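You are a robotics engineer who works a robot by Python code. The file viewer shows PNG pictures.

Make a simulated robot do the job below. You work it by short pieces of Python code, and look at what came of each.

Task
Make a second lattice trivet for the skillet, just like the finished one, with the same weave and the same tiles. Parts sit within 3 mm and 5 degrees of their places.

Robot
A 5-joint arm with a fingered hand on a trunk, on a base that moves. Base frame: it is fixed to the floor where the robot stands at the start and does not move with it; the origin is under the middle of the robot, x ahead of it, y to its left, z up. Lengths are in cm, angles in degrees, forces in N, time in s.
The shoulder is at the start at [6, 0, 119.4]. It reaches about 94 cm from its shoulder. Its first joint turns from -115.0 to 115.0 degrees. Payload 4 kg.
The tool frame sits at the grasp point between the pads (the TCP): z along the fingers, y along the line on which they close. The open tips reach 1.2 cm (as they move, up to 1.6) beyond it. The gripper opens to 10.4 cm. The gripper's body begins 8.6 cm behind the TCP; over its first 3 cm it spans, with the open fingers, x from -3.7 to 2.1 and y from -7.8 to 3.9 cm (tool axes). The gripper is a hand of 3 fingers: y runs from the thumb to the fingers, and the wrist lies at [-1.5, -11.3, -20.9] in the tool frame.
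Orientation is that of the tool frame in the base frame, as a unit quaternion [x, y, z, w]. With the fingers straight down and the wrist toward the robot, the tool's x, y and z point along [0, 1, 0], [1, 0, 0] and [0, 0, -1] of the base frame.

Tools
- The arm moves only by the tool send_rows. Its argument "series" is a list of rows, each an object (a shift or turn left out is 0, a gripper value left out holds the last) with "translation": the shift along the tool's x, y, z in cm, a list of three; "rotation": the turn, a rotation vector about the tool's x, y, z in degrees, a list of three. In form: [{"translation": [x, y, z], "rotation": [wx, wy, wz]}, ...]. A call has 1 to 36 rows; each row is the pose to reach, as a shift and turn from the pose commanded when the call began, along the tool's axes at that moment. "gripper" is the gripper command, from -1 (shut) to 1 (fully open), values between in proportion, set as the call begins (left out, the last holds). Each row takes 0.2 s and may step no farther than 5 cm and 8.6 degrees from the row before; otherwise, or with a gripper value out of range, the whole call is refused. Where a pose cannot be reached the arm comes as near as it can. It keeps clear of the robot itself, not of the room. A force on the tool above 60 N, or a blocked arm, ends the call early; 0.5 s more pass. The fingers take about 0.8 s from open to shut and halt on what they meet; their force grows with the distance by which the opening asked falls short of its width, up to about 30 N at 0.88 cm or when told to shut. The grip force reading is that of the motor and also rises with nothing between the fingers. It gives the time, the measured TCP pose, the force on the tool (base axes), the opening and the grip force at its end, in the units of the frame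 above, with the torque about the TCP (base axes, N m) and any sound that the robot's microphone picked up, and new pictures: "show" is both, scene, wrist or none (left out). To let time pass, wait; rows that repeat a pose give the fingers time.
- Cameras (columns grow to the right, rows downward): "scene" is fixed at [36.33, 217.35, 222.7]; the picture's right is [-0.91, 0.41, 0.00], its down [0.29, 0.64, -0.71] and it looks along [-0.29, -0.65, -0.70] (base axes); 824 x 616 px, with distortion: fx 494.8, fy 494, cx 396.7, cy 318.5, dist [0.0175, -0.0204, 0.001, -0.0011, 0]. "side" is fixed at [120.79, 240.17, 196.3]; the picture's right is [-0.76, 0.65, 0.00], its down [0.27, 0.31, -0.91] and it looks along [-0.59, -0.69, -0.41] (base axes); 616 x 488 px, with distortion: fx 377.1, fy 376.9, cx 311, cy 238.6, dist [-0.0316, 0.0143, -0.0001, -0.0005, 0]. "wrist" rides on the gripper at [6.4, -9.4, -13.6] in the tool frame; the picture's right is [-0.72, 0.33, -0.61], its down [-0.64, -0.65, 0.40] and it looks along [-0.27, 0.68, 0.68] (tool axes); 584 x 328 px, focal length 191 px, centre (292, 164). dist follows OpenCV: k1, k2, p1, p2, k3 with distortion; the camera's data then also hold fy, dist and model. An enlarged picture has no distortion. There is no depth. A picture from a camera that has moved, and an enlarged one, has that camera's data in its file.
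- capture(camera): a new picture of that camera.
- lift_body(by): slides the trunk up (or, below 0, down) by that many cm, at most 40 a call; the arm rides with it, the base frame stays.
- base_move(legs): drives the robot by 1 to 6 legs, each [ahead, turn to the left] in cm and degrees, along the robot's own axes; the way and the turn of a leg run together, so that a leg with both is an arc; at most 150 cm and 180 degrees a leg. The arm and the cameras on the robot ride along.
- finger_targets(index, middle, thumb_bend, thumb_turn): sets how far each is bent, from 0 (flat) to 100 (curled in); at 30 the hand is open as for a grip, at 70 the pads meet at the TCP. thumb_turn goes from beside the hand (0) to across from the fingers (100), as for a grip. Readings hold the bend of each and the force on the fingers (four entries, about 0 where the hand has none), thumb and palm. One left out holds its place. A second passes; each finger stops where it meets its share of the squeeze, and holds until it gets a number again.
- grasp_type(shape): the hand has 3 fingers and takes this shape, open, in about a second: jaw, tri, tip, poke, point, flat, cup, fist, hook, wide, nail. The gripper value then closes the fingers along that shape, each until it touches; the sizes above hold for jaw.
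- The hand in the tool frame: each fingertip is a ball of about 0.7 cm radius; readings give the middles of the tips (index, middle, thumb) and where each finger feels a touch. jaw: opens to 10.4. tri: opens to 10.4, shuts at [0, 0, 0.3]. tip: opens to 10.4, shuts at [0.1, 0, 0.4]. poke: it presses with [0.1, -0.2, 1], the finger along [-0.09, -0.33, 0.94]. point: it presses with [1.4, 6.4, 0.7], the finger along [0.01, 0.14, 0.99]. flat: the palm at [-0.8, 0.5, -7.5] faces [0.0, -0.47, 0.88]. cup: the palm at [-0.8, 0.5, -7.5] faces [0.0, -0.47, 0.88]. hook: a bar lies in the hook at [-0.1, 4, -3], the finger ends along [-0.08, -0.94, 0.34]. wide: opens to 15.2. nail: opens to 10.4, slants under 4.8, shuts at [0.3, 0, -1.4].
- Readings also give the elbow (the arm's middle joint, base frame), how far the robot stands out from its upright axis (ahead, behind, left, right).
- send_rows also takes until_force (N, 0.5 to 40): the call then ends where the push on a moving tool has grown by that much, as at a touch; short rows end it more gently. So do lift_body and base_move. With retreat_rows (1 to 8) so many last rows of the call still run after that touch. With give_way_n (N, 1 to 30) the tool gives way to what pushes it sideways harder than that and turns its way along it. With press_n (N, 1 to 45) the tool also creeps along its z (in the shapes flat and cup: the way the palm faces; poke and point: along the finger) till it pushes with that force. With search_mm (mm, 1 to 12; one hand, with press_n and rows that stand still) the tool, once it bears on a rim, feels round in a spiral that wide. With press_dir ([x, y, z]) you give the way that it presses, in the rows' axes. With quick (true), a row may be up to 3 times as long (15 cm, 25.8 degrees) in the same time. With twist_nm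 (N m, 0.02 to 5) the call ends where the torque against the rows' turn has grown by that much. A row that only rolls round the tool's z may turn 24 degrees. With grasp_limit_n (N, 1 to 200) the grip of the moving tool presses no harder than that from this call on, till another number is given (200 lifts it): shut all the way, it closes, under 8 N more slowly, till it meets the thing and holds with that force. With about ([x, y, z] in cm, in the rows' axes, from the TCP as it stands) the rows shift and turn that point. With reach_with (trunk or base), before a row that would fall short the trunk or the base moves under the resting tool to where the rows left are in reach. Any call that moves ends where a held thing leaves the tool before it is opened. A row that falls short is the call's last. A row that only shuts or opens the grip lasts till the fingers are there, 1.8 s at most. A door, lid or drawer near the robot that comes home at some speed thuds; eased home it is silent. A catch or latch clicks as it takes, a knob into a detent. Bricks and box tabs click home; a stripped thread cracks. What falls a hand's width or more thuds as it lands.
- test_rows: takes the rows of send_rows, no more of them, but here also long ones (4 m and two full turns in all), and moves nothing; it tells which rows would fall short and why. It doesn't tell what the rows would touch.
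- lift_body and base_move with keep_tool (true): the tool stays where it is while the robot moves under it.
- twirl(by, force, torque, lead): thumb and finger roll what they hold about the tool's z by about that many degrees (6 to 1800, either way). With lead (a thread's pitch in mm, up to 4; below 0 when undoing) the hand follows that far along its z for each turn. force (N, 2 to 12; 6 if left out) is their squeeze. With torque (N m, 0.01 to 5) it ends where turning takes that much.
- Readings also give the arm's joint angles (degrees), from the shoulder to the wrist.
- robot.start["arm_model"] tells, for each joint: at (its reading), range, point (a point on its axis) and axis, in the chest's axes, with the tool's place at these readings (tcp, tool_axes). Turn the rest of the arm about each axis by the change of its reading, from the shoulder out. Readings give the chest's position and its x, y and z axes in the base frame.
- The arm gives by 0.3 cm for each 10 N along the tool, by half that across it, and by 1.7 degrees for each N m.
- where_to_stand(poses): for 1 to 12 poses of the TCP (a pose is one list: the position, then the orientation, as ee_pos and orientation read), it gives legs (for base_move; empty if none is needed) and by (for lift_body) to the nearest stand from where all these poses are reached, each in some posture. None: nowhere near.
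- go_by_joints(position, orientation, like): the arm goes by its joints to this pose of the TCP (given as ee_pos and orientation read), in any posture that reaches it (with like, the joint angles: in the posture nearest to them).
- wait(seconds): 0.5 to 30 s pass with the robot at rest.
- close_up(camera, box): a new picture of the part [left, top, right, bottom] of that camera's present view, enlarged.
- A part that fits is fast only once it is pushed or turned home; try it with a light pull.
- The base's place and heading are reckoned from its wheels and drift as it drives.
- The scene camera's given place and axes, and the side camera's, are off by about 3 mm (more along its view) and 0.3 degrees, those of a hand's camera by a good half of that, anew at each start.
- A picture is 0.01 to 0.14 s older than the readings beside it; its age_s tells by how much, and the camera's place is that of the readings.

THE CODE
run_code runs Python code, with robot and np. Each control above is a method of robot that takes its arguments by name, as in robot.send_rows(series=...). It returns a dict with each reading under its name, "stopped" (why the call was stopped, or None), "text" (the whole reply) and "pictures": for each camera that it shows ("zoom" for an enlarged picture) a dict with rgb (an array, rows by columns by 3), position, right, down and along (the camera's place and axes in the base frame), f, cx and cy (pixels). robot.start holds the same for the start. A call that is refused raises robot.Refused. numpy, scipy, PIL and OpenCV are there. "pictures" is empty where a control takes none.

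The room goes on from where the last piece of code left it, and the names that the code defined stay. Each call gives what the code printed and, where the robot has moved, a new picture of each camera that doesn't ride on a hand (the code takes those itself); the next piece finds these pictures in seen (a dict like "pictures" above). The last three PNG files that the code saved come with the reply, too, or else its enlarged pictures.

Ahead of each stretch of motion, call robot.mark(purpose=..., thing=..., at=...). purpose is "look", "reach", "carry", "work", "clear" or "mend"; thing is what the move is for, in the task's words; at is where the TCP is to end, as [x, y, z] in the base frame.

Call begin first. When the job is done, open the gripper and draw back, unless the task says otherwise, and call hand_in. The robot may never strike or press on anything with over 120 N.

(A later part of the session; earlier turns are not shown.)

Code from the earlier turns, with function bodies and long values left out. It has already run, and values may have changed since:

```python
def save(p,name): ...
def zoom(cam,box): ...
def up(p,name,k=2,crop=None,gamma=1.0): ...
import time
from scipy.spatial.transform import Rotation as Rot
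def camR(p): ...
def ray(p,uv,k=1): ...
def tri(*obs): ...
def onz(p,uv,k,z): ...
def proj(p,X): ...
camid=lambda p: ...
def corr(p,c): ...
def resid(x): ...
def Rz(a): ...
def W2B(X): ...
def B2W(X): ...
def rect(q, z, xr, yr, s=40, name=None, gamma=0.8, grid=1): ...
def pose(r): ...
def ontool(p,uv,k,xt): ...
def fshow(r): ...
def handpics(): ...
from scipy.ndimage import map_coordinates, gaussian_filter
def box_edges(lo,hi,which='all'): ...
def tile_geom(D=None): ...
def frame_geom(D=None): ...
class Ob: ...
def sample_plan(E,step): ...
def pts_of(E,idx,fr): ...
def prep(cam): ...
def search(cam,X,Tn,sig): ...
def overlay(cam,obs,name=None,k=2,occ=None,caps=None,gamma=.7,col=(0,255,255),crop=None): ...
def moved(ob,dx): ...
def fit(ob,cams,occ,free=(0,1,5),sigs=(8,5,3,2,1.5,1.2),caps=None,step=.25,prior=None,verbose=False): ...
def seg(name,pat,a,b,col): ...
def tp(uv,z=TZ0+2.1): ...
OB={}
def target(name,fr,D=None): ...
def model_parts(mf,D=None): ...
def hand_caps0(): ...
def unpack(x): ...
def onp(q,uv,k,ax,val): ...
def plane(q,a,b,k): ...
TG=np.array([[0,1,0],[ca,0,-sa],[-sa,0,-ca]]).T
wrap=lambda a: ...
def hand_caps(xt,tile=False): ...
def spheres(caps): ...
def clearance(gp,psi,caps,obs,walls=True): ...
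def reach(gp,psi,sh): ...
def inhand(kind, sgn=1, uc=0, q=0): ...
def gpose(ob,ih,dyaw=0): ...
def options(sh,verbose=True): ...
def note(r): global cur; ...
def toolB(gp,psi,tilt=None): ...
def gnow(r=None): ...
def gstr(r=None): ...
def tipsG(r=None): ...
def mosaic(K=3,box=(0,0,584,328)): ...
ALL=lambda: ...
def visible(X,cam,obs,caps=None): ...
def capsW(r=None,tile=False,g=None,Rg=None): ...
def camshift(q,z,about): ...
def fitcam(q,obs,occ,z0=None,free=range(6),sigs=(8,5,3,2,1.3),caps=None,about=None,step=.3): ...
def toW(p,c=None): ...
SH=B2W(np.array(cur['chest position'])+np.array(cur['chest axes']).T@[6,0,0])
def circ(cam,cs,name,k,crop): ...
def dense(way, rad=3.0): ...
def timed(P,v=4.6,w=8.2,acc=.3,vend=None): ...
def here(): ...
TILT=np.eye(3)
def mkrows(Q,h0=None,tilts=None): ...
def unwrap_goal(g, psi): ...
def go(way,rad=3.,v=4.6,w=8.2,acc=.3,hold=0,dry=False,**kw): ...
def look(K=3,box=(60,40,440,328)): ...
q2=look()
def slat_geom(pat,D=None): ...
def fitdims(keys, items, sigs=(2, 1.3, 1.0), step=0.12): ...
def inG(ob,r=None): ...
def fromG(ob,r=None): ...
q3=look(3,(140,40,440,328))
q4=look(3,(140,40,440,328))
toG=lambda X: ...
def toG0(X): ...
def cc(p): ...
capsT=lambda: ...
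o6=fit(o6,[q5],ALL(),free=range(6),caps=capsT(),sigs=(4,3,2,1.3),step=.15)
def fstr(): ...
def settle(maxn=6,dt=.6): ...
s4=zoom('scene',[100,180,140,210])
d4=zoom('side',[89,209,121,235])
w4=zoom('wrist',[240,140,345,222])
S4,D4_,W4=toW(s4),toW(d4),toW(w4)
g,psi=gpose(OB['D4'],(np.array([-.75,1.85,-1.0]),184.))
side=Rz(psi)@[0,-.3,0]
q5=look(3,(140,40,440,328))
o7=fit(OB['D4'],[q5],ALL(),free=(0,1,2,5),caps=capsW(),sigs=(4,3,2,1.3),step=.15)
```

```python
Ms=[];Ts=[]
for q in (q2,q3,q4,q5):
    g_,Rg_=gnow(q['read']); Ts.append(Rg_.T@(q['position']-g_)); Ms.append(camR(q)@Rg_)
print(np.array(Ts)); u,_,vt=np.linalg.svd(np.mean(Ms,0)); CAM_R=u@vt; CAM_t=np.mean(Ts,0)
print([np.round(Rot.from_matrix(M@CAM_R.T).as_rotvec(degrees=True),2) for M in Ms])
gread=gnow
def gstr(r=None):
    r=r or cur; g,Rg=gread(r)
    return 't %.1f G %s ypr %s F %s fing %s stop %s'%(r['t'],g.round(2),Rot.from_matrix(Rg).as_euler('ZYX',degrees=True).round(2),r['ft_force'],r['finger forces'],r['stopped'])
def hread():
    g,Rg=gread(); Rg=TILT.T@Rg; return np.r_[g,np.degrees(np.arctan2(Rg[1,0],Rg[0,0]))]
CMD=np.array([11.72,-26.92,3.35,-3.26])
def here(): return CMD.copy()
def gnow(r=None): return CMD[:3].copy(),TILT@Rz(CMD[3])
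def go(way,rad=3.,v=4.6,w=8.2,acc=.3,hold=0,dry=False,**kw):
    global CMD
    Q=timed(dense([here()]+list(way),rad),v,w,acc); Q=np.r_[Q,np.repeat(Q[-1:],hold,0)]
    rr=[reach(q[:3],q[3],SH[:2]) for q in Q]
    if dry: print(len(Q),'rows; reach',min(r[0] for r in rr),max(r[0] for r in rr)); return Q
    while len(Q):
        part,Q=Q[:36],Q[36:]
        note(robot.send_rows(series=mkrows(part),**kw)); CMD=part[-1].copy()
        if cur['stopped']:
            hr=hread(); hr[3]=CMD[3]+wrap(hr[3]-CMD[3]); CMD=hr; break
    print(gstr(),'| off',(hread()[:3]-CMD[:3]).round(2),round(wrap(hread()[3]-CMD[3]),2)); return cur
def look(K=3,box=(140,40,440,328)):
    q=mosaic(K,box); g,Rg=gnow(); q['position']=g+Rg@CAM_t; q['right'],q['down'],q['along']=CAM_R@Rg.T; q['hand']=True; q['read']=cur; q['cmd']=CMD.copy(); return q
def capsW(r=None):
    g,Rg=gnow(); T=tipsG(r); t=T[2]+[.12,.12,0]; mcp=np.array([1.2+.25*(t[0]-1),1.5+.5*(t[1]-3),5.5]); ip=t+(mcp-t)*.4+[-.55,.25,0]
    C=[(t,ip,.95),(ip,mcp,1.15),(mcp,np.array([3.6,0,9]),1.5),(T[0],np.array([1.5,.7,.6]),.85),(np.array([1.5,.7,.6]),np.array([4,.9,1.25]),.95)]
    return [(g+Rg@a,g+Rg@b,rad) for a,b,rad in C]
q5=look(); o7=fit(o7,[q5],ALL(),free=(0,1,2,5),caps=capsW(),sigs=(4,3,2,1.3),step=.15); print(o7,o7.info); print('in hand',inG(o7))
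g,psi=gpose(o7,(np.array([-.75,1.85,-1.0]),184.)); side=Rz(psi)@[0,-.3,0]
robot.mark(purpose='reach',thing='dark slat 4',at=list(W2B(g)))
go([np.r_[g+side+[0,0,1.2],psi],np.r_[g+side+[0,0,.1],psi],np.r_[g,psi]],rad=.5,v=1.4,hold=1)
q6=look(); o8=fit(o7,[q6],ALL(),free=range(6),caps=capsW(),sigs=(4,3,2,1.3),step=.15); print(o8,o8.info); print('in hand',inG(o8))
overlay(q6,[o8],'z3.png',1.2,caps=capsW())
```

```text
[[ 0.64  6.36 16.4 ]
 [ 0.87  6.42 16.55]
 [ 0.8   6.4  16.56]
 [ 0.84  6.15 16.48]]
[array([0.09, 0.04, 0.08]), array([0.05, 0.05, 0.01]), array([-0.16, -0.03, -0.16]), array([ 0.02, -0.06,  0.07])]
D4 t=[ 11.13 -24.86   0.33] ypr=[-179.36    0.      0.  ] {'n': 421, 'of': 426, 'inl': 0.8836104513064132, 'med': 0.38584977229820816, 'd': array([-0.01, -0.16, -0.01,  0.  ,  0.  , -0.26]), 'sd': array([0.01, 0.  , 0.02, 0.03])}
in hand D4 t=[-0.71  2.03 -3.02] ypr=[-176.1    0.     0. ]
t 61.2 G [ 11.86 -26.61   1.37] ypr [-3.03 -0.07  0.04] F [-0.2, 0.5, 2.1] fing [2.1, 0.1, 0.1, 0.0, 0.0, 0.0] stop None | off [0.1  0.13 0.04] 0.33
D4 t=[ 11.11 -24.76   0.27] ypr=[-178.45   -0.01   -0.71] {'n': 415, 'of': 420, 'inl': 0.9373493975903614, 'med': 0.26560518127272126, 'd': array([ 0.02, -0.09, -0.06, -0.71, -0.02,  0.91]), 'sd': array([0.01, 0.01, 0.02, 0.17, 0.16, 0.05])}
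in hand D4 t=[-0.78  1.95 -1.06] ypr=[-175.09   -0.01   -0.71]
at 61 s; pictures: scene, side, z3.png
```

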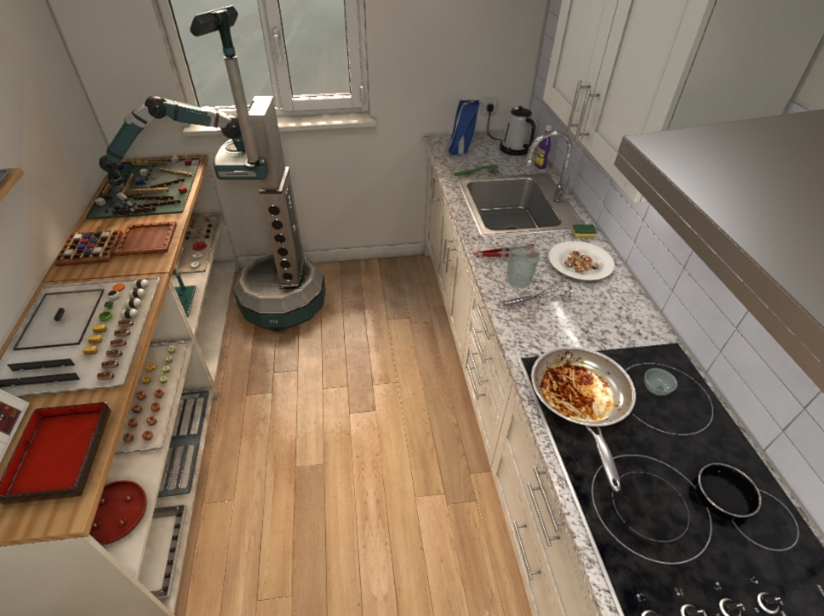

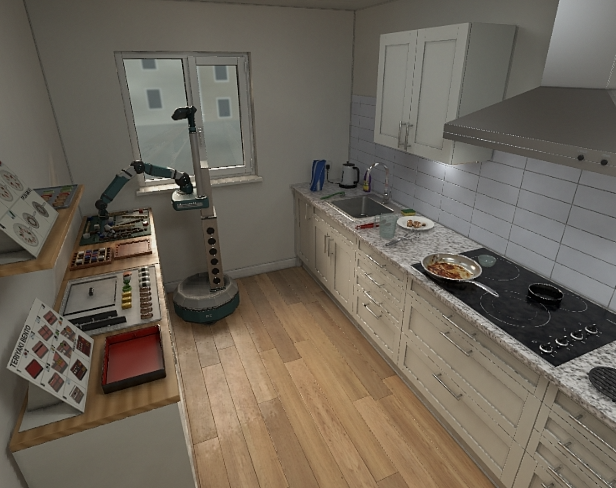

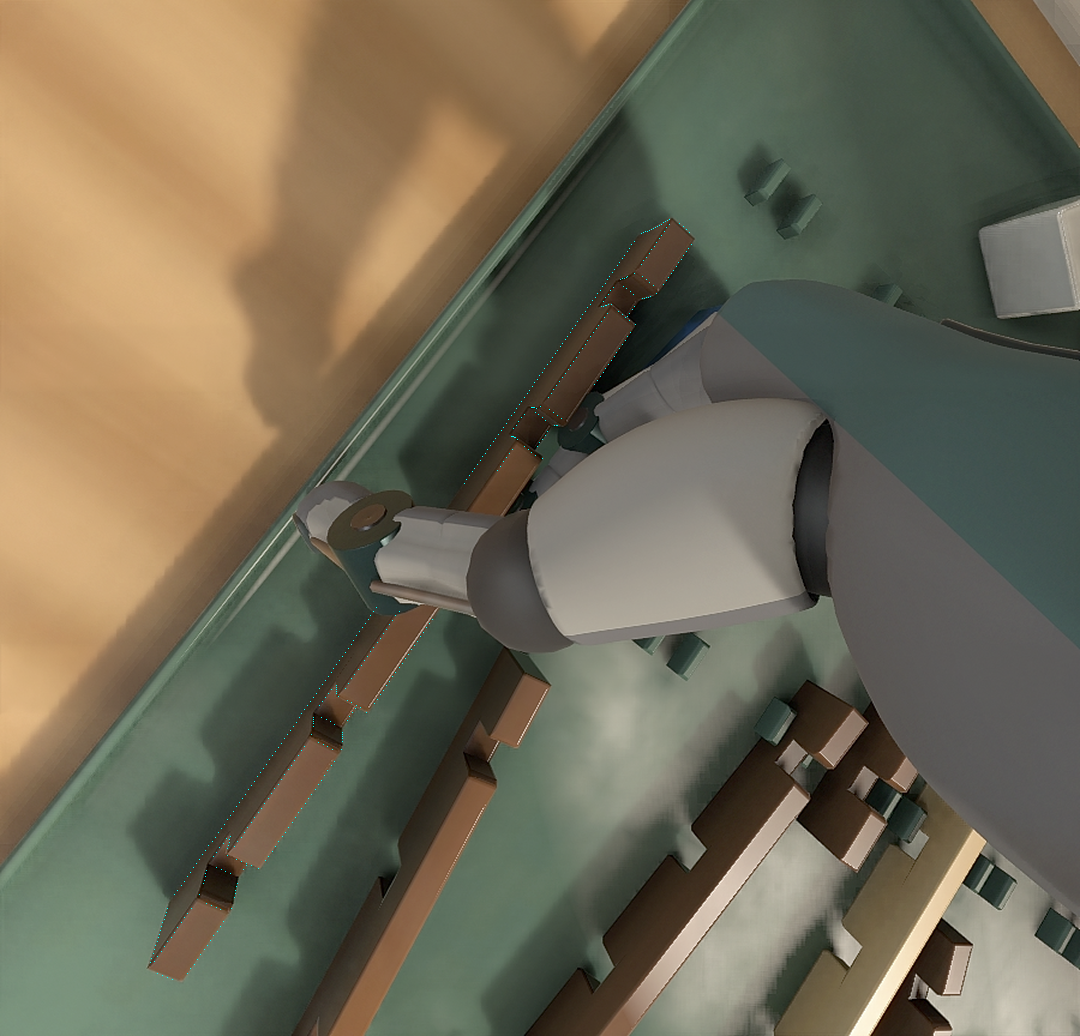

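```python
def touch():
    T=cur.get('touch')
    return [None if (t is None or isinstance(t,str)) else (TG@np.array(t,float)).round(2) for t in T] if T is not None else None
print(cur.get('touch'),touch(),fstr())
g,Rg=gnow(); print([None if t is None else g+Rg@t for t in touch()])
s4=zoom('scene',[100,183,140,213]); up(s4,'z1.png',1.5,gamma=.6)
```

```text
[[0.84, 1.21, -0.82], None, None] [array([ 1.46,  0.84, -0.07]), None, None] 61.2 [76.0, 100.0, 44.0, 72.0] i [-0.19  0.48  0.86] t [-1.23  4.65  1.59] F [2.1, 0.1, 0.1, 0.0, 0.0, 0.0]
[array([ 13.28, -25.99,   1.26]), None, None]
at 61 s; pictures: z1.png
```

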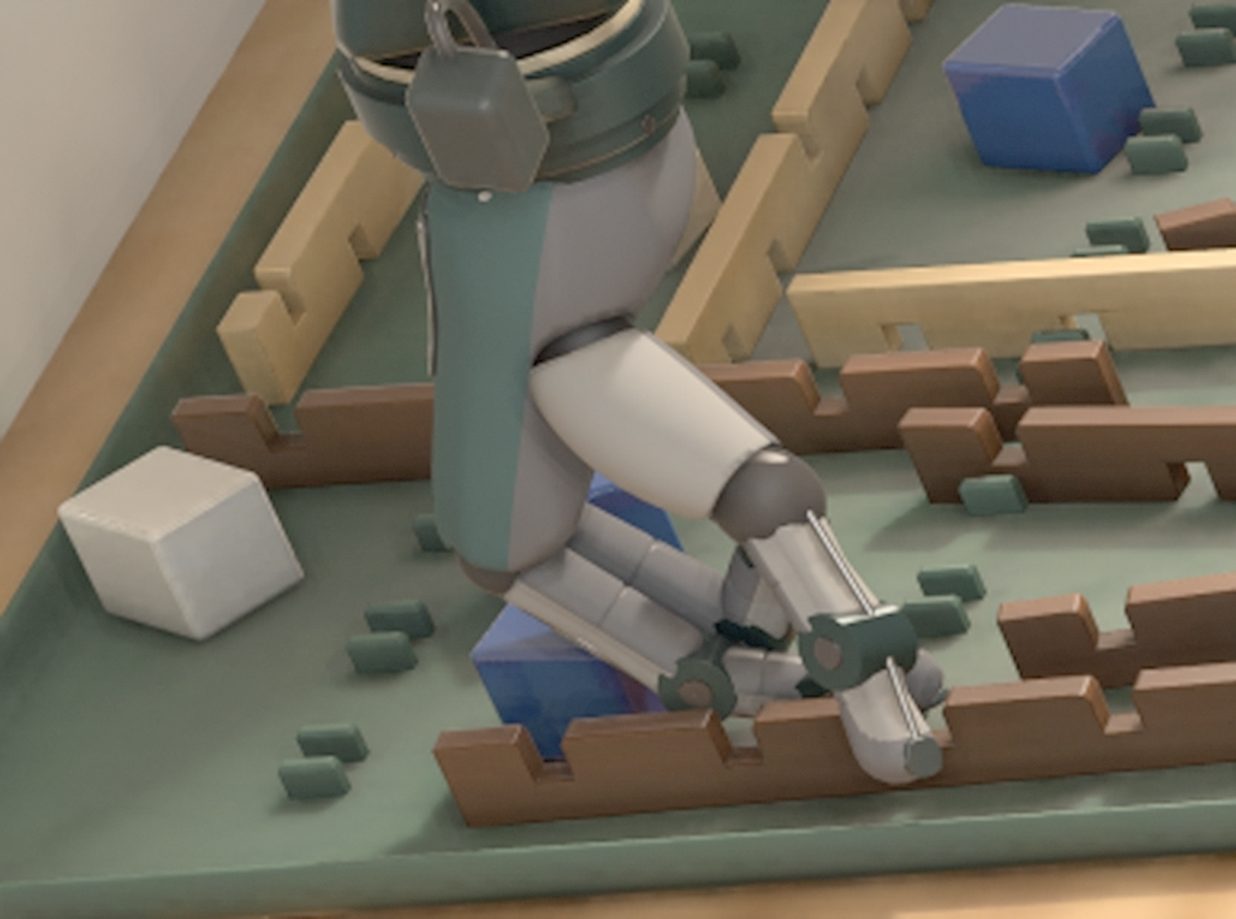

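```python
note(robot.finger_targets(thumb_bend=78,thumb_turn=84)); print(fstr())
note(robot.wait(seconds=.8)); print(fstr(),touch(),cur['mean force'])
q6=look(); o9=fit(o8,[q6],ALL(),free=range(6),caps=capsW(),sigs=(10,7,5,3,2,1.3),step=.15); print(o9,o9.info); print('in hand',inG(o9))
overlay(q6,[o9],'z3.png',1.2,caps=capsW())
```

```text
62.5 [79.0, 100.0, 85.0, 93.0] i [-0.45  0.37  1.75] t [ 2.    2.71 -0.14] F [6.2, 0.0, 0.0, 0.0, 8.0, 0.1]
63.3 [74.0, 100.0, 62.0, 85.0] i [0.11 0.58 0.33] t [-0.43  2.91  0.7 ] F [8.4, 0.1, 0.0, 0.0, 0.0, 0.0] [array([ 1.41,  0.84, -0.35]), None, None] [-0.99, -0.6, 6.88]
D4 t=[ 11.29 -24.99   0.34] ypr=[-178.98   -8.46    6.12] {'n': 105, 'of': 441, 'inl': 0.6190476190476191, 'med': 0.6929996224127027, 'd': array([-0.33,  0.12,  0.05,  6.77, -8.47, -0.13]), 'sd': array([0.03, 0.01, 0.04, 0.55, 0.62, 0.16])}
in hand D4 t=[-0.58  1.73 -0.99] ypr=[-175.62   -8.46    6.12]
at 63 s; pictures: scene, side, z3.png
```

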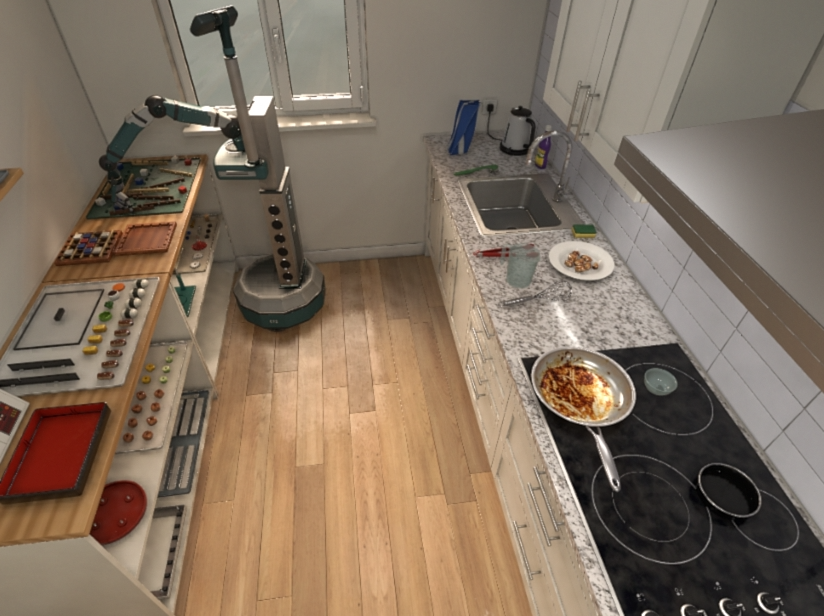

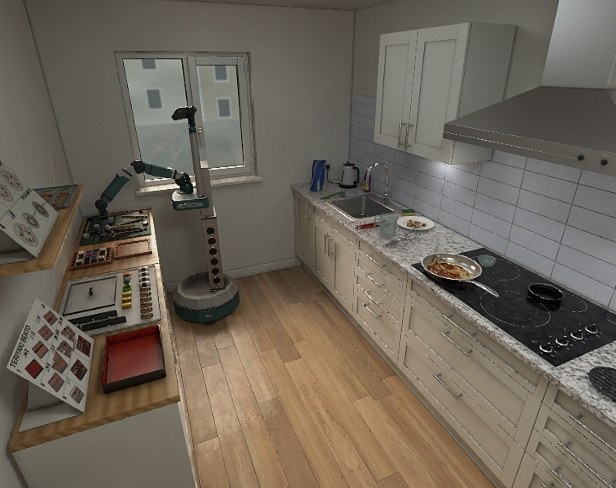

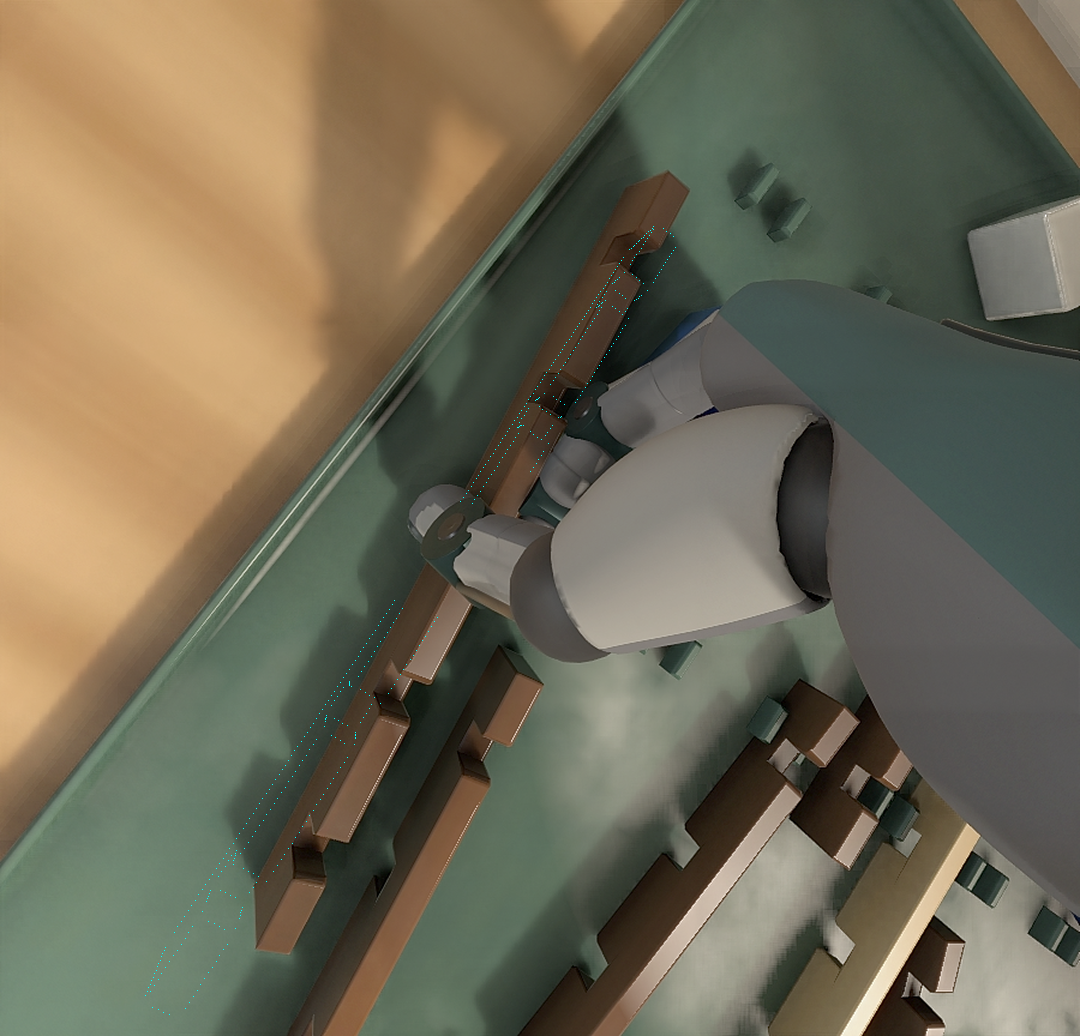

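```python
robot.mark(purpose='mend',thing='dark slat 4',at=list(W2B(CMD[:3]+[0,0,2.2])))
note(robot.finger_targets(index=75,thumb_bend=62,thumb_turn=64)); print(fstr())
go([CMD+np.r_[Rz(CMD[3])@[0,-.2,2.2],0]],v=1.5); print(fstr())
q6=look(); up(q6,'z3.png',1.2,gamma=.7)
```

```text
64.7 [75.0, 100.0, 46.0, 72.0] i [-0.09  0.45  0.59] t [-1.38  4.65  1.63] F [5.6, 0.1, 0.0, 0.0, 0.0, 0.1]
t 66.1 G [ 11.89 -26.89   3.49] ypr [-3.05  0.02  0.11] F [-0.1, -0.4, 0.3] fing [0.0, 0.1, 0.1, 0.0, 0.0, 0.1] stop None | off [ 0.13  0.06 -0.04] 0.31
66.1 [75.0, 100.0, 45.0, 72.0] i [-0.17  0.52  0.48] t [-1.16  4.61  1.53] F [0.0, 0.1, 0.1, 0.0, 0.0, 0.1]
at 66 s; pictures: scene, side, z3.png
```

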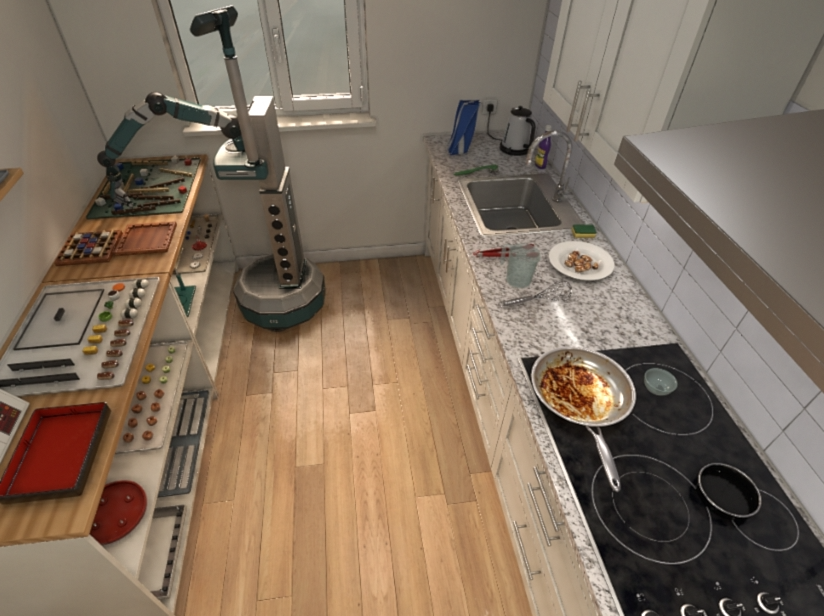

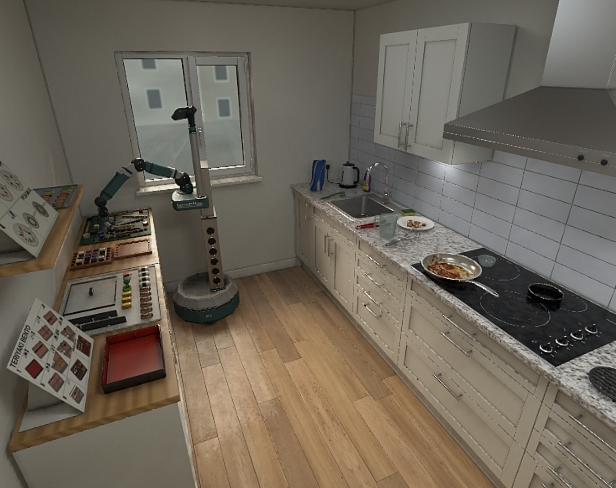

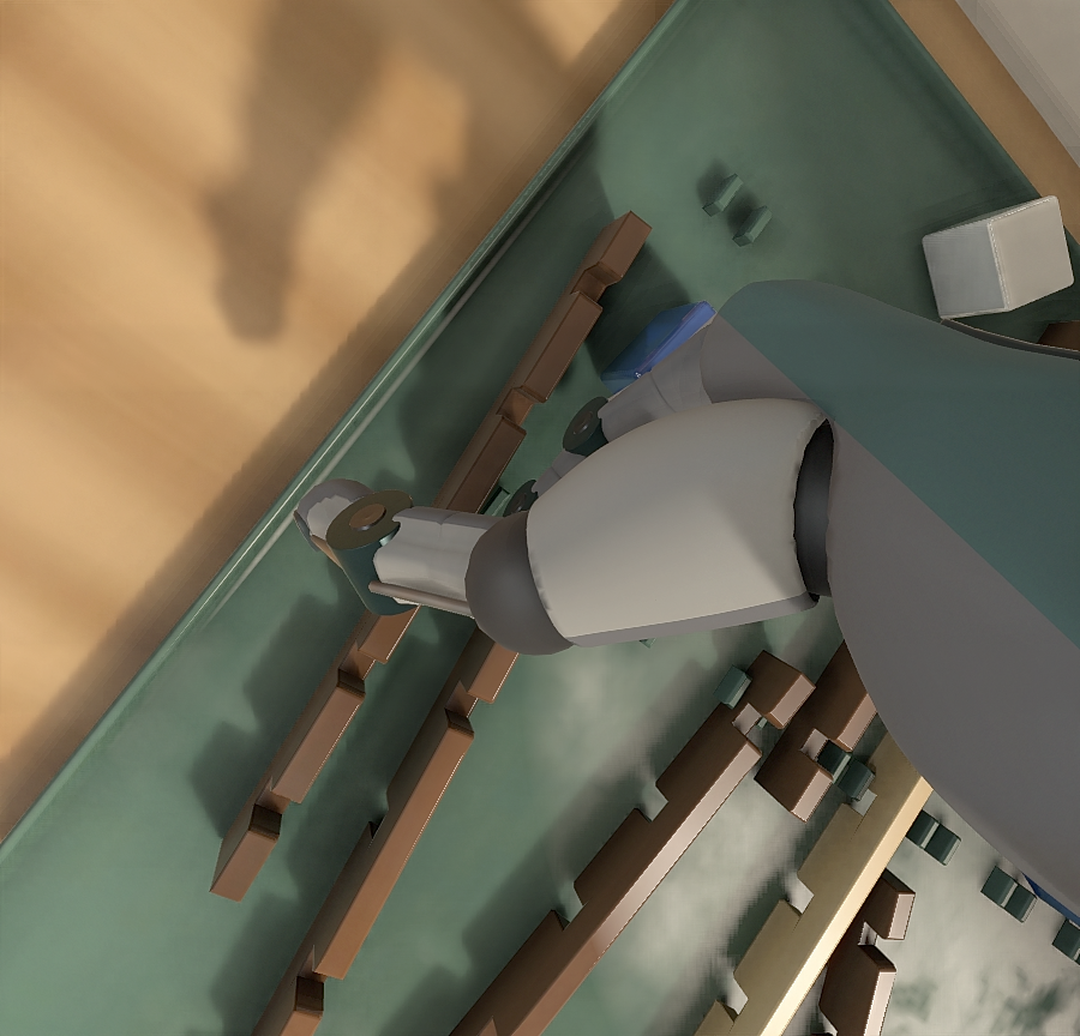

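```python
def gradmaps(cam,s=1.6):
    key='_g%g'%s
    if key not in cam:
        im=(cam['rgb']/255.)**.6
        gx=np.stack([gaussian_filter(im[...,c],s,order=(0,1)) for c in range(3)],-1); gy=np.stack([gaussian_filter(im[...,c],s,order=(1,0)) for c in range(3)],-1)
        cam[key]=np.stack([(gx*gx).sum(-1),(gx*gy).sum(-1),(gy*gy).sum(-1)],-1).astype(np.float32)
    return cam[key]
def coarse(ob,cam,occ,caps=None,rng=(1.5,1.2,8),stp=(.12,.08,.6),rolls=(0,),pitches=(0,),s=1.8):
    Gm=gradmaps(cam,s); E=ob.geom()[0]; Xl,Tl=pts_of(E,*sample_plan(E,.5)); best=(-1,None); h,w=Gm.shape[:2]
    ua=np.arange(-rng[0],rng[0]+1e-6,stp[0]); na=np.arange(-rng[1],rng[1]+1e-6,stp[1]); U,N=[a.ravel() for a in np.meshgrid(ua,na)]
    for pt in pitches:
      for rl in rolls:
        for yw in np.arange(-rng[2],rng[2]+1e-6,stp[2]):
            o=moved(ob,[0,0,0,rl,pt,0]); o.R=Rz(yw)@o.R; X=Xl@o.R.T+o.t
            v=visible(X,cam,[o],caps); X=X[v]
            if len(X)<10: continue
            uv=proj(cam,X); t=proj(cam,X+Tl[v]@o.R.T*.02)-uv; t/=np.linalg.norm(t,axis=1,keepdims=True); n=np.c_[-t[:,1],t[:,0]]
            Ry=Rz(o.yaw()); sh=np.outer(U,Ry[:,0])+np.outer(N,Ry[:,1])
            q=proj(cam,(X[None]+sh[:,None]).reshape(-1,3)).reshape(len(U),-1,2); gm=Gm[np.clip(np.round(q[...,1]).astype(int),0,h-1),np.clip(np.round(q[...,0]).astype(int),0,w-1)]
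            a=gm[...,0]*n[:,0]**2+2*gm[...,1]*n[:,0]*n[:,1]+gm[...,2]*n[:,1]**2; b=gm[...,0]+gm[...,2]-a
            sc=(np.clip(np.sqrt(np.maximum(a,0))-np.sqrt(np.maximum(b,0)),0,.025)).mean(1); j=sc.argmax()
            if sc[j]>best[0]: oo=o.copy(); oo.t=o.t+sh[j]; best=(sc[j],oo)
    return best[1],best[0]
def inf(o): i=o.info; return 'n %d/%d inl %.2f med %.2f'%(i['n'],i['of'],i['inl'],i['med'])
t0=time.time(); oc,sc=coarse(o7,q6,ALL(),capsW()); o9=fit(oc,[q6],ALL(),free=(0,1,2,5),caps=capsW(),sigs=(3,2,1.3),step=.15); print(sc,o9,inf(o9),time.time()-t0)
for uv in ((724,192),(756,225),(499,497),(733,686),(833,760),(858,778),(918,828),(942,846),(997,885),(1020,903)):
    print(uv,onz(q6,uv,1.2,1.2))
```

```text
0.015960688646276373 D4 t=[ 11.59 -25.02   0.35] ypr=[-174.81    0.      0.  ] n 424/427 inl 0.88 med 0.43 1.6332478523254395
(724, 192) [ 24.78 -25.9    1.2 ]
(756, 225) [ 24.77 -27.35   1.2 ]
(499, 497) [ 13.34 -25.87   1.2 ]
(733, 686) [ 12.93 -35.93   1.2 ]
(833, 760) [ 12.91 -40.99   1.2 ]
(858, 778) [ 12.92 -42.34   1.2 ]
(918, 828) [ 12.74 -45.95   1.2 ]
(942, 846) [ 12.72 -47.42   1.2 ]
(997, 885) [ 12.76 -50.93   1.2 ]
(1020, 903) [ 12.72 -52.52   1.2 ]
at 66 s; pictures: none, as the robot has not moved
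```

```python
class Box(Ob):
    def __init__(s,name,B): Ob.__init__(s,name,'box',[0,0,0]); s.B=np.array(B,float); s.t=np.r_[s.B.mean((0,1))[:2],0]; s.B=s.B-s.t
    def geom(s,D=None): return np.zeros((0,2,3)),s.B
PEGS=[Box('peg',[([X-.65,Y+d-.28,.3],[X+.65,Y+d+.28,1.3]) for d in (-.72,.72)]) for X in (12.75,24.75) for Y in -26.65-5*np.arange(10)]
def hand_caps(thumbs=((1.1,3.95,.4),(1.0,3.0,.12))):
    C=[([-.05,.58,.5],[1.5,.75,.42],.74),([1.5,.75,.42],[4,.95,1.25],.78),([4,.95,1.25],[7.2,1.25,4.4],.9),
       ([3.4,-1.2,1.5],[7.3,-1.4,4.6],.9),([3.4,-1.2,1.5],[2,-1.1,3.4],.8),([2,-1.1,3.4],[2.95,-1,5.1],.75),
       ([7,0,6],[3.8,-1,14],2.4),([3.55,-1.5,15],[3.55,-1.5,23.5],4.4),([.7,6.7,17.3],[.7,6.7,18.3],1.6)]
    for t in thumbs:
        t=np.array(t); mcp=np.array([1.2+.25*(t[0]-1),1.5+.5*(t[1]-3),5.5]); ip=t+(mcp-t)*.4+[-.55,.25,0]
        C+=[(t,ip,.8),(ip,mcp,.95),(mcp,[3.6,0,9],1.5)]
    return [(np.array(a,float),np.array(b,float),r) for a,b,r in C]
OB['D4']=o9
def ih_slat(hc,sgn,gap=0.): return np.array([hc,1.92+gap+(hc-1)*np.tan(np.radians(IHY)),IHZ]),(0 if sgn>0 else 180)+IHY
IHY=6.; IHZ=-1.22
for hc in (-1.25,2.75):
    g,psi=gpose(o9,ih_slat(hc,-1)); print(hc,g,psi,clearance(g,psi,hand_caps(),[o for o in OB.values() if o.name!='D4']),clearance(g,psi,hand_caps(),PEGS))
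g,psi=gpose(o9,ih_slat(2.75,-1,.08)); side=Rz(psi)@[0,-.3,0]
robot.mark(purpose='reach',thing='dark slat 4',at=list(W2B(g)))
note(robot.finger_targets(thumb_bend=78,thumb_turn=62)); print(fstr())
go([np.r_[g[:2]+side[:2],CMD[2],psi]],v=1.5,hold=2); print(fstr())
```

```text
-1.25 [ 12.81 -26.72   1.57] -0.8086402788547957 (np.float64(-0.08050909194063638), 'b1') (np.float64(0.0039991808261558015), 'peg')
2.75 [  8.81 -27.09   1.57] -0.8086402788547957 (np.float64(0.6904185314154541), 'D5') (np.float64(0.4367826060427136), 'peg')
66.9 [75.0, 100.0, 82.0, 74.0] i [-0.17  0.52  0.48] t [1.09 4.25 0.42] F [0.1, 0.1, 0.1, 0.1, 0.0, 0.0]
t 68.6 G [  8.87 -27.59   3.46] ypr [-0.75 -0.19 -0.04] F [-0.5, 1.1, 0.2] fing [0.1, 0.1, 0.0, 0.1, 0.0, 0.0] stop None | off [ 0.06 -0.13 -0.07] 0.06
68.6 [75.0, 100.0, 83.0, 74.0] i [-0.17  0.52  0.48] t [1.13 4.19 0.39] F [0.1, 0.1, 0.0, 0.1, 0.0, 0.0]
at 69 s; pictures: scene, side
```

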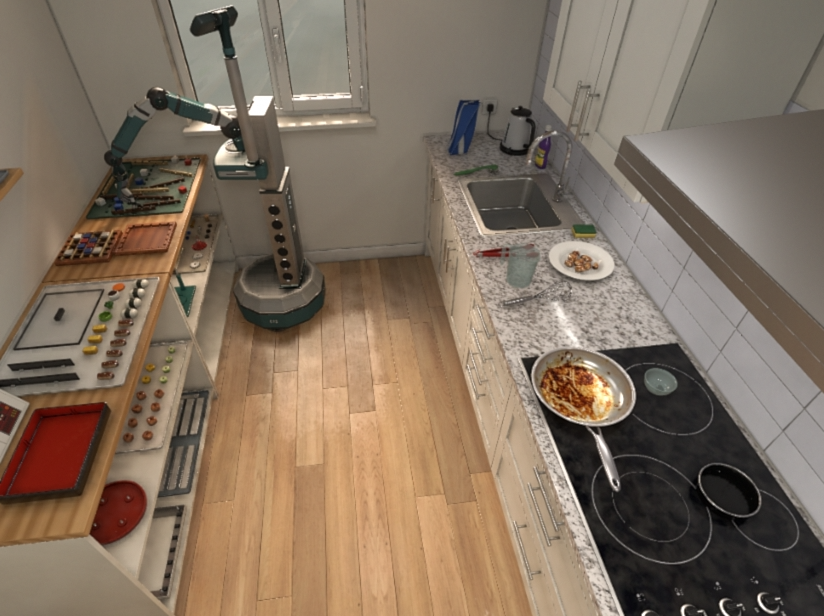

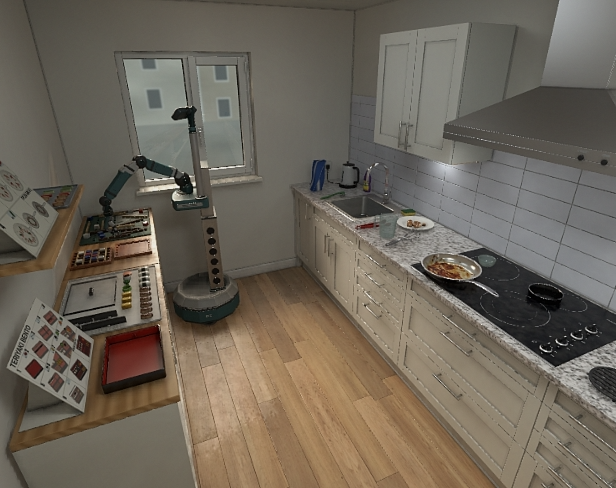

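```python
q6=look(); o9=fit(o9,[q6],ALL(),free=(0,1,2,5),caps=capsW(),sigs=(5,3,2,1.3),step=.15); print(o9,inf(o9))
g,psi=gpose(o9,ih_slat(2.75,-1,.06)); side=Rz(psi)@[0,-.3,0]
go([np.r_[g+side+[0,0,.1],psi],np.r_[g,psi]],rad=.4,v=1.4); print(fstr())
q7=look(); o10=fit(o9,[q7],ALL(),free=range(6),caps=capsW(),sigs=(5,3,2,1.3),step=.15); print(o10,inf(o10),'in hand',inG(o10))
if max(cur['finger forces'])<.6 and abs(o10.ypr()[2])<5:
    note(robot.finger_targets(thumb_turn=78)); print(fstr())
    note(robot.wait(seconds=.8)); print(fstr(),touch(),cur['mean force'])
    q7=look(); oc,sc=coarse(o10,q7,ALL(),capsW(),rng=(.6,.6,6),rolls=(-12,-6,0)); o11=fit(oc,[q7],ALL(),free=range(6),caps=capsW(),sigs=(5,3,2,1.3),step=.15); print(o11,inf(o11),'in hand',inG(o11))
    overlay(q7,[o11],'z3.png',1.2,caps=capsW())
```

```text
D4 t=[ 11.51 -24.98   0.4 ] ypr=[-174.65    0.      0.  ] n 455/457 inl 0.96 med 0.49
t 69.9 G [  8.72 -27.2    1.62] ypr [-0.75 -0.19 -0.04] F [-0.3, 0.0, 0.2] fing [0.0, 0.0, 0.0, 0.0, 0.1, 0.0] stop None | off [-0.02 -0.08 -0.  ] -0.1
69.9 [75.0, 100.0, 83.0, 74.0] i [-0.17  0.52  0.48] t [1.13 4.19 0.39] F [0.0, 0.0, 0.0, 0.0, 0.1, 0.0]
D4 t=[ 11.63 -24.98   0.34] ypr=[-174.62   -0.2    -1.01] n 442/448 inl 0.94 med 0.25 in hand D4 t=[ 2.87  2.17 -1.28] ypr=[-173.96   -0.2    -1.01]
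71.2 [75.0, 100.0, 73.0, 85.0] i [-0.12  0.5   0.58] t [0.32 2.89 0.43] F [0.4, 0.0, 0.1, 0.0, 0.5, 0.1]
72.0 [75.0, 100.0, 77.0, 87.0] i [-0.18  0.53  0.59] t [0.91 3.   0.3 ] F [1.1, 0.0, 0.0, 0.1, 1.0, 0.0] [array([1.73, 1.47, 0.64]), None, array([0.8 , 2.12, 0.78])] [-0.21, -0.14, 1.05]
D4 t=[ 11.47 -24.8    0.46] ypr=[-170.94   -0.54  -10.43] n 447/452 inl 0.89 med 0.32 in hand D4 t=[ 2.71  2.34 -1.16] ypr=[-170.29   -0.54  -10.43]
at 72 s; pictures: scene, side, z3.png
```

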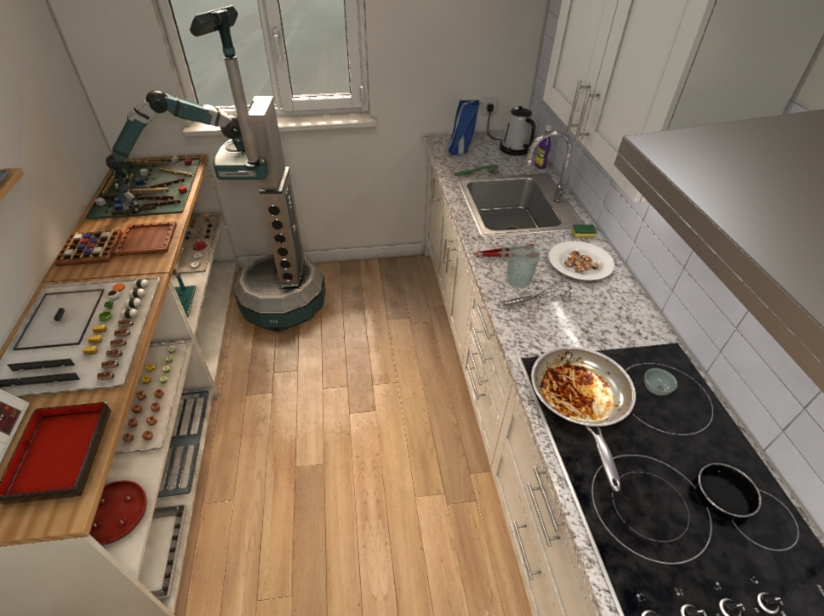

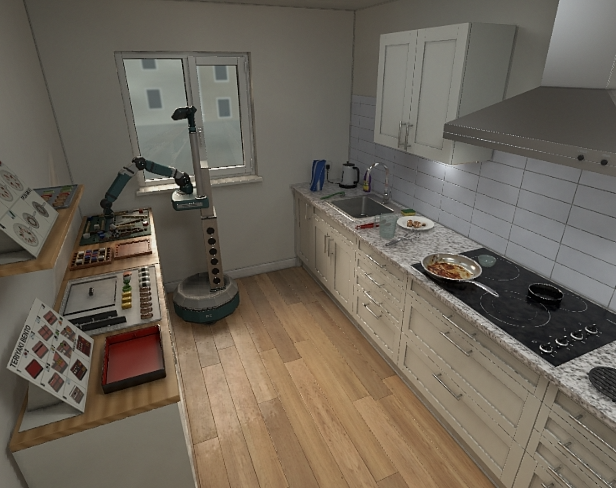

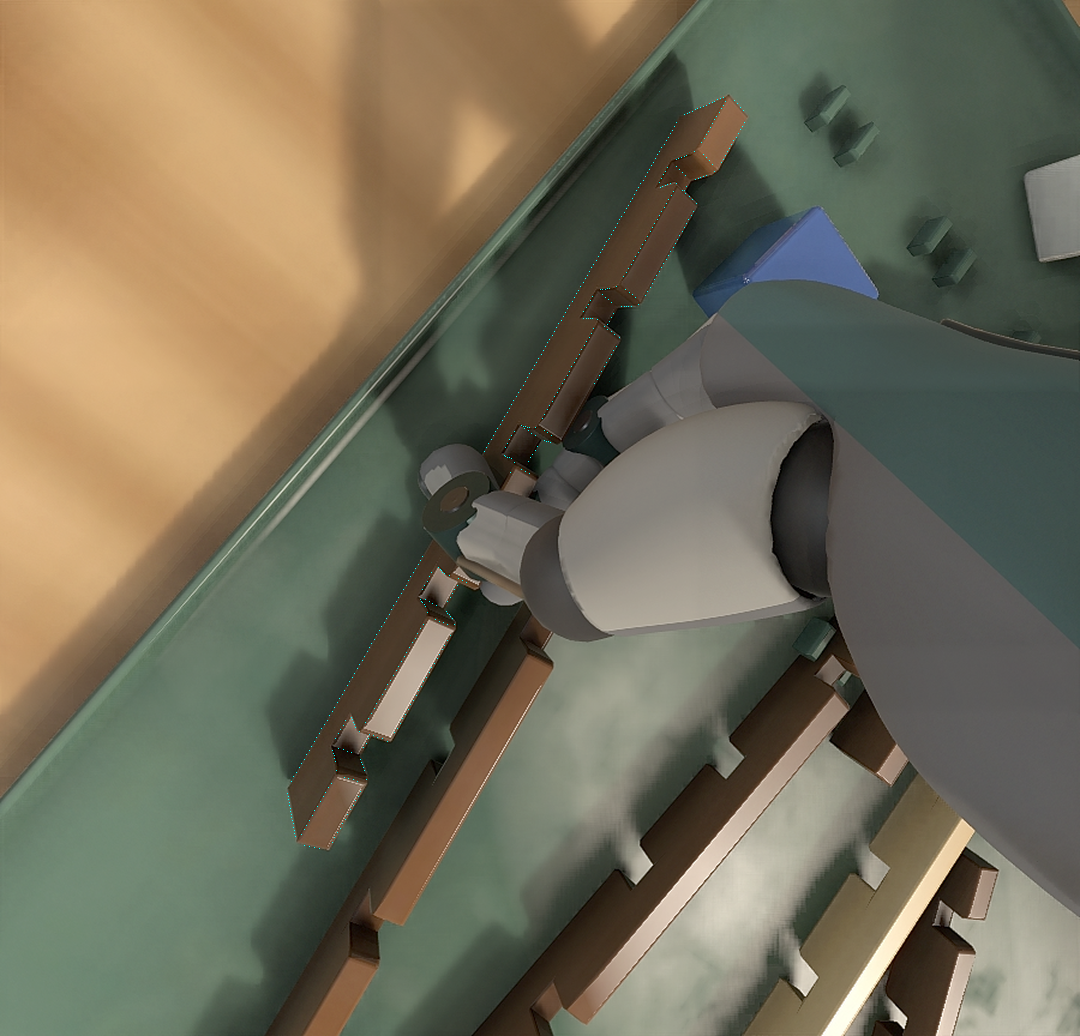

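```python
note(robot.finger_targets(thumb_turn=90)); print(fstr(),touch())
robot.mark(purpose='carry',thing='dark slat 4',at=list(W2B(CMD[:3]+[0,0,3.5])))
held=inG(o11)
if 1.0<cur['finger forces'][4]<12:
    go([CMD+[0,0,3.5,0]],v=1.4); print(fstr(),touch())
def seeheld(q,held,rng=(.5,.4,4),rolls=(-4,0,4),pitches=(-3,0,3),occ=None):
    oc,sc=coarse(fromG(held),q,[],capsW(),rng=rng,rolls=rolls,pitches=pitches); o=fit(oc,[q],occ or [],free=range(6),caps=capsW(),sigs=(5,3,2,1.3),step=.15); return o
q7=look(); o12=seeheld(q7,held); print(o12,inf(o12),'in hand',inG(o12)); overlay(q7,[o12],'z3.png',1.2,caps=capsW())
```

```text
72.9 [74.0, 100.0, 83.0, 95.0] i [0.03 0.52 0.2 ] t [1.04 2.4  0.05] F [31.5, 0.1, 0.1, 0.0, 29.5, 0.0] [array([0.03, 0.91, 0.33]), None, array([1.03, 1.77, 0.42])]
D4 t=[ 11.82 -25.08   0.2 ] ypr=[-173.39   -0.47  -15.34] n 424/427 inl 0.83 med 0.23 in hand D4 t=[ 3.06  2.07 -1.42] ypr=[-172.74   -0.47  -15.34]
at 73 s; pictures: scene, side, z3.png
```

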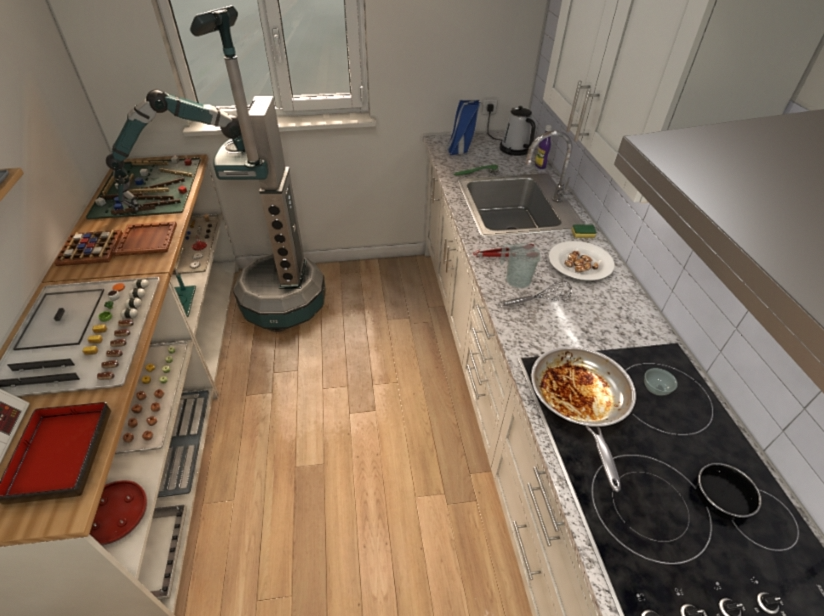

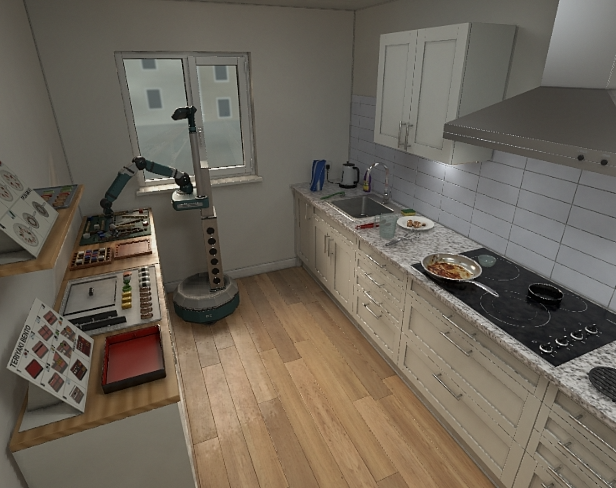

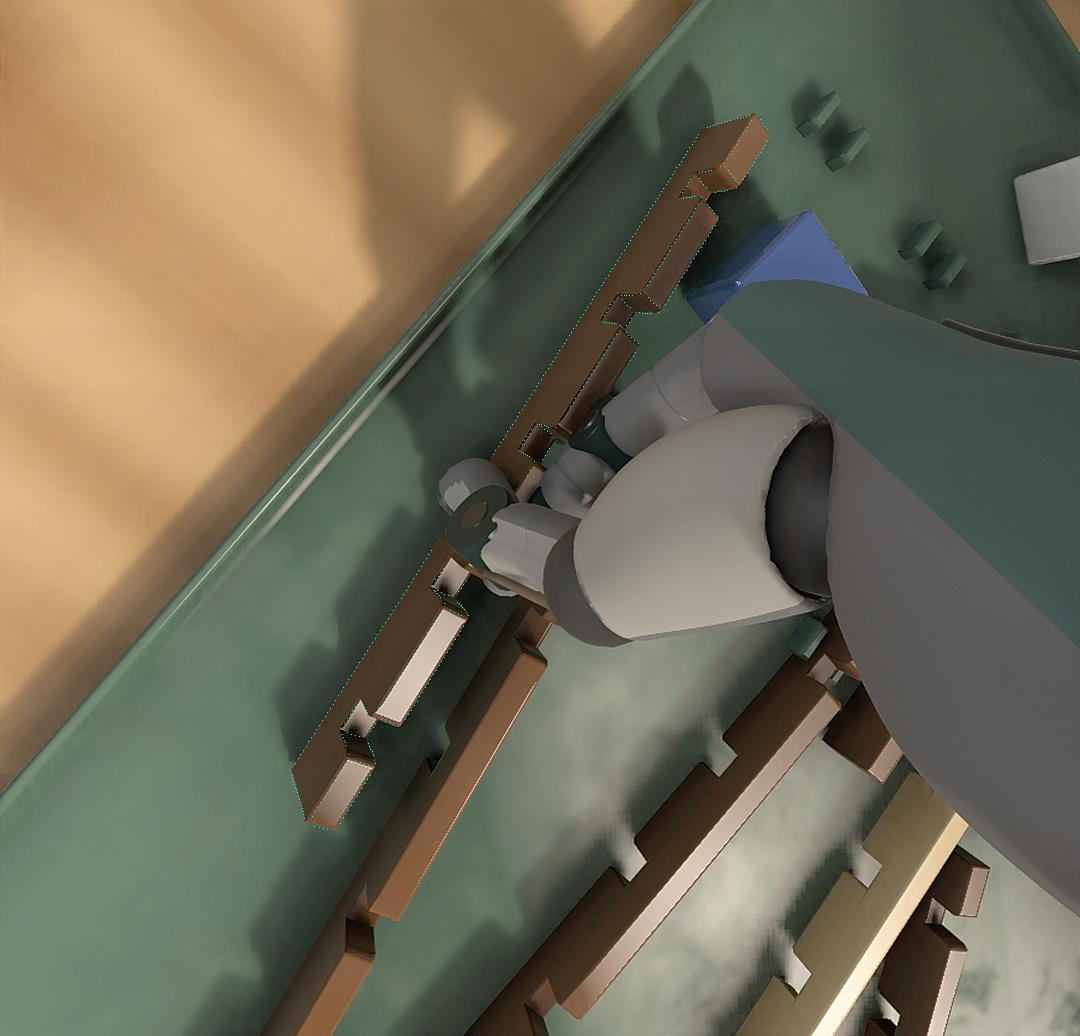

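```python
go([CMD+[0,0,.4,0]],v=1.,hold=3,grasp_limit_n=5); print(fstr(),touch())
q7=look(); o12=seeheld(q7,inG(o12,) if False else inG(Ob.copy(o12))); print(o12,inf(o12),'in hand',inG(o12)); overlay(q7,[o12],'z3.png',1.2,caps=capsW())
```

```text
t 74.1 G [  8.86 -27.12   2.09] ypr [-0.77 -0.1   0.02] F [0.1, 0.6, 0.0] fing [2.8, 0.0, 0.0, 0.0, 2.7, 0.0] stop None | off [ 0.13 -0.    0.07] -0.12
74.1 [75.0, 100.0, 78.0, 91.0] i [-0.1   0.42  0.3 ] t [0.73 2.6  0.17] F [2.8, 0.0, 0.0, 0.0, 2.7, 0.0] [array([-0.28,  0.92,  0.17]), None, array([0.67, 1.75, 0.59])]
D4 t=[ 11.79 -25.03   0.36] ypr=[-170.21   -0.26  -14.3 ] n 382/432 inl 0.86 med 0.18 in hand D4 t=[ 3.03  2.13 -1.66] ypr=[-169.56   -0.26  -14.3 ]
at 74 s; pictures: scene, side, z3.png
```

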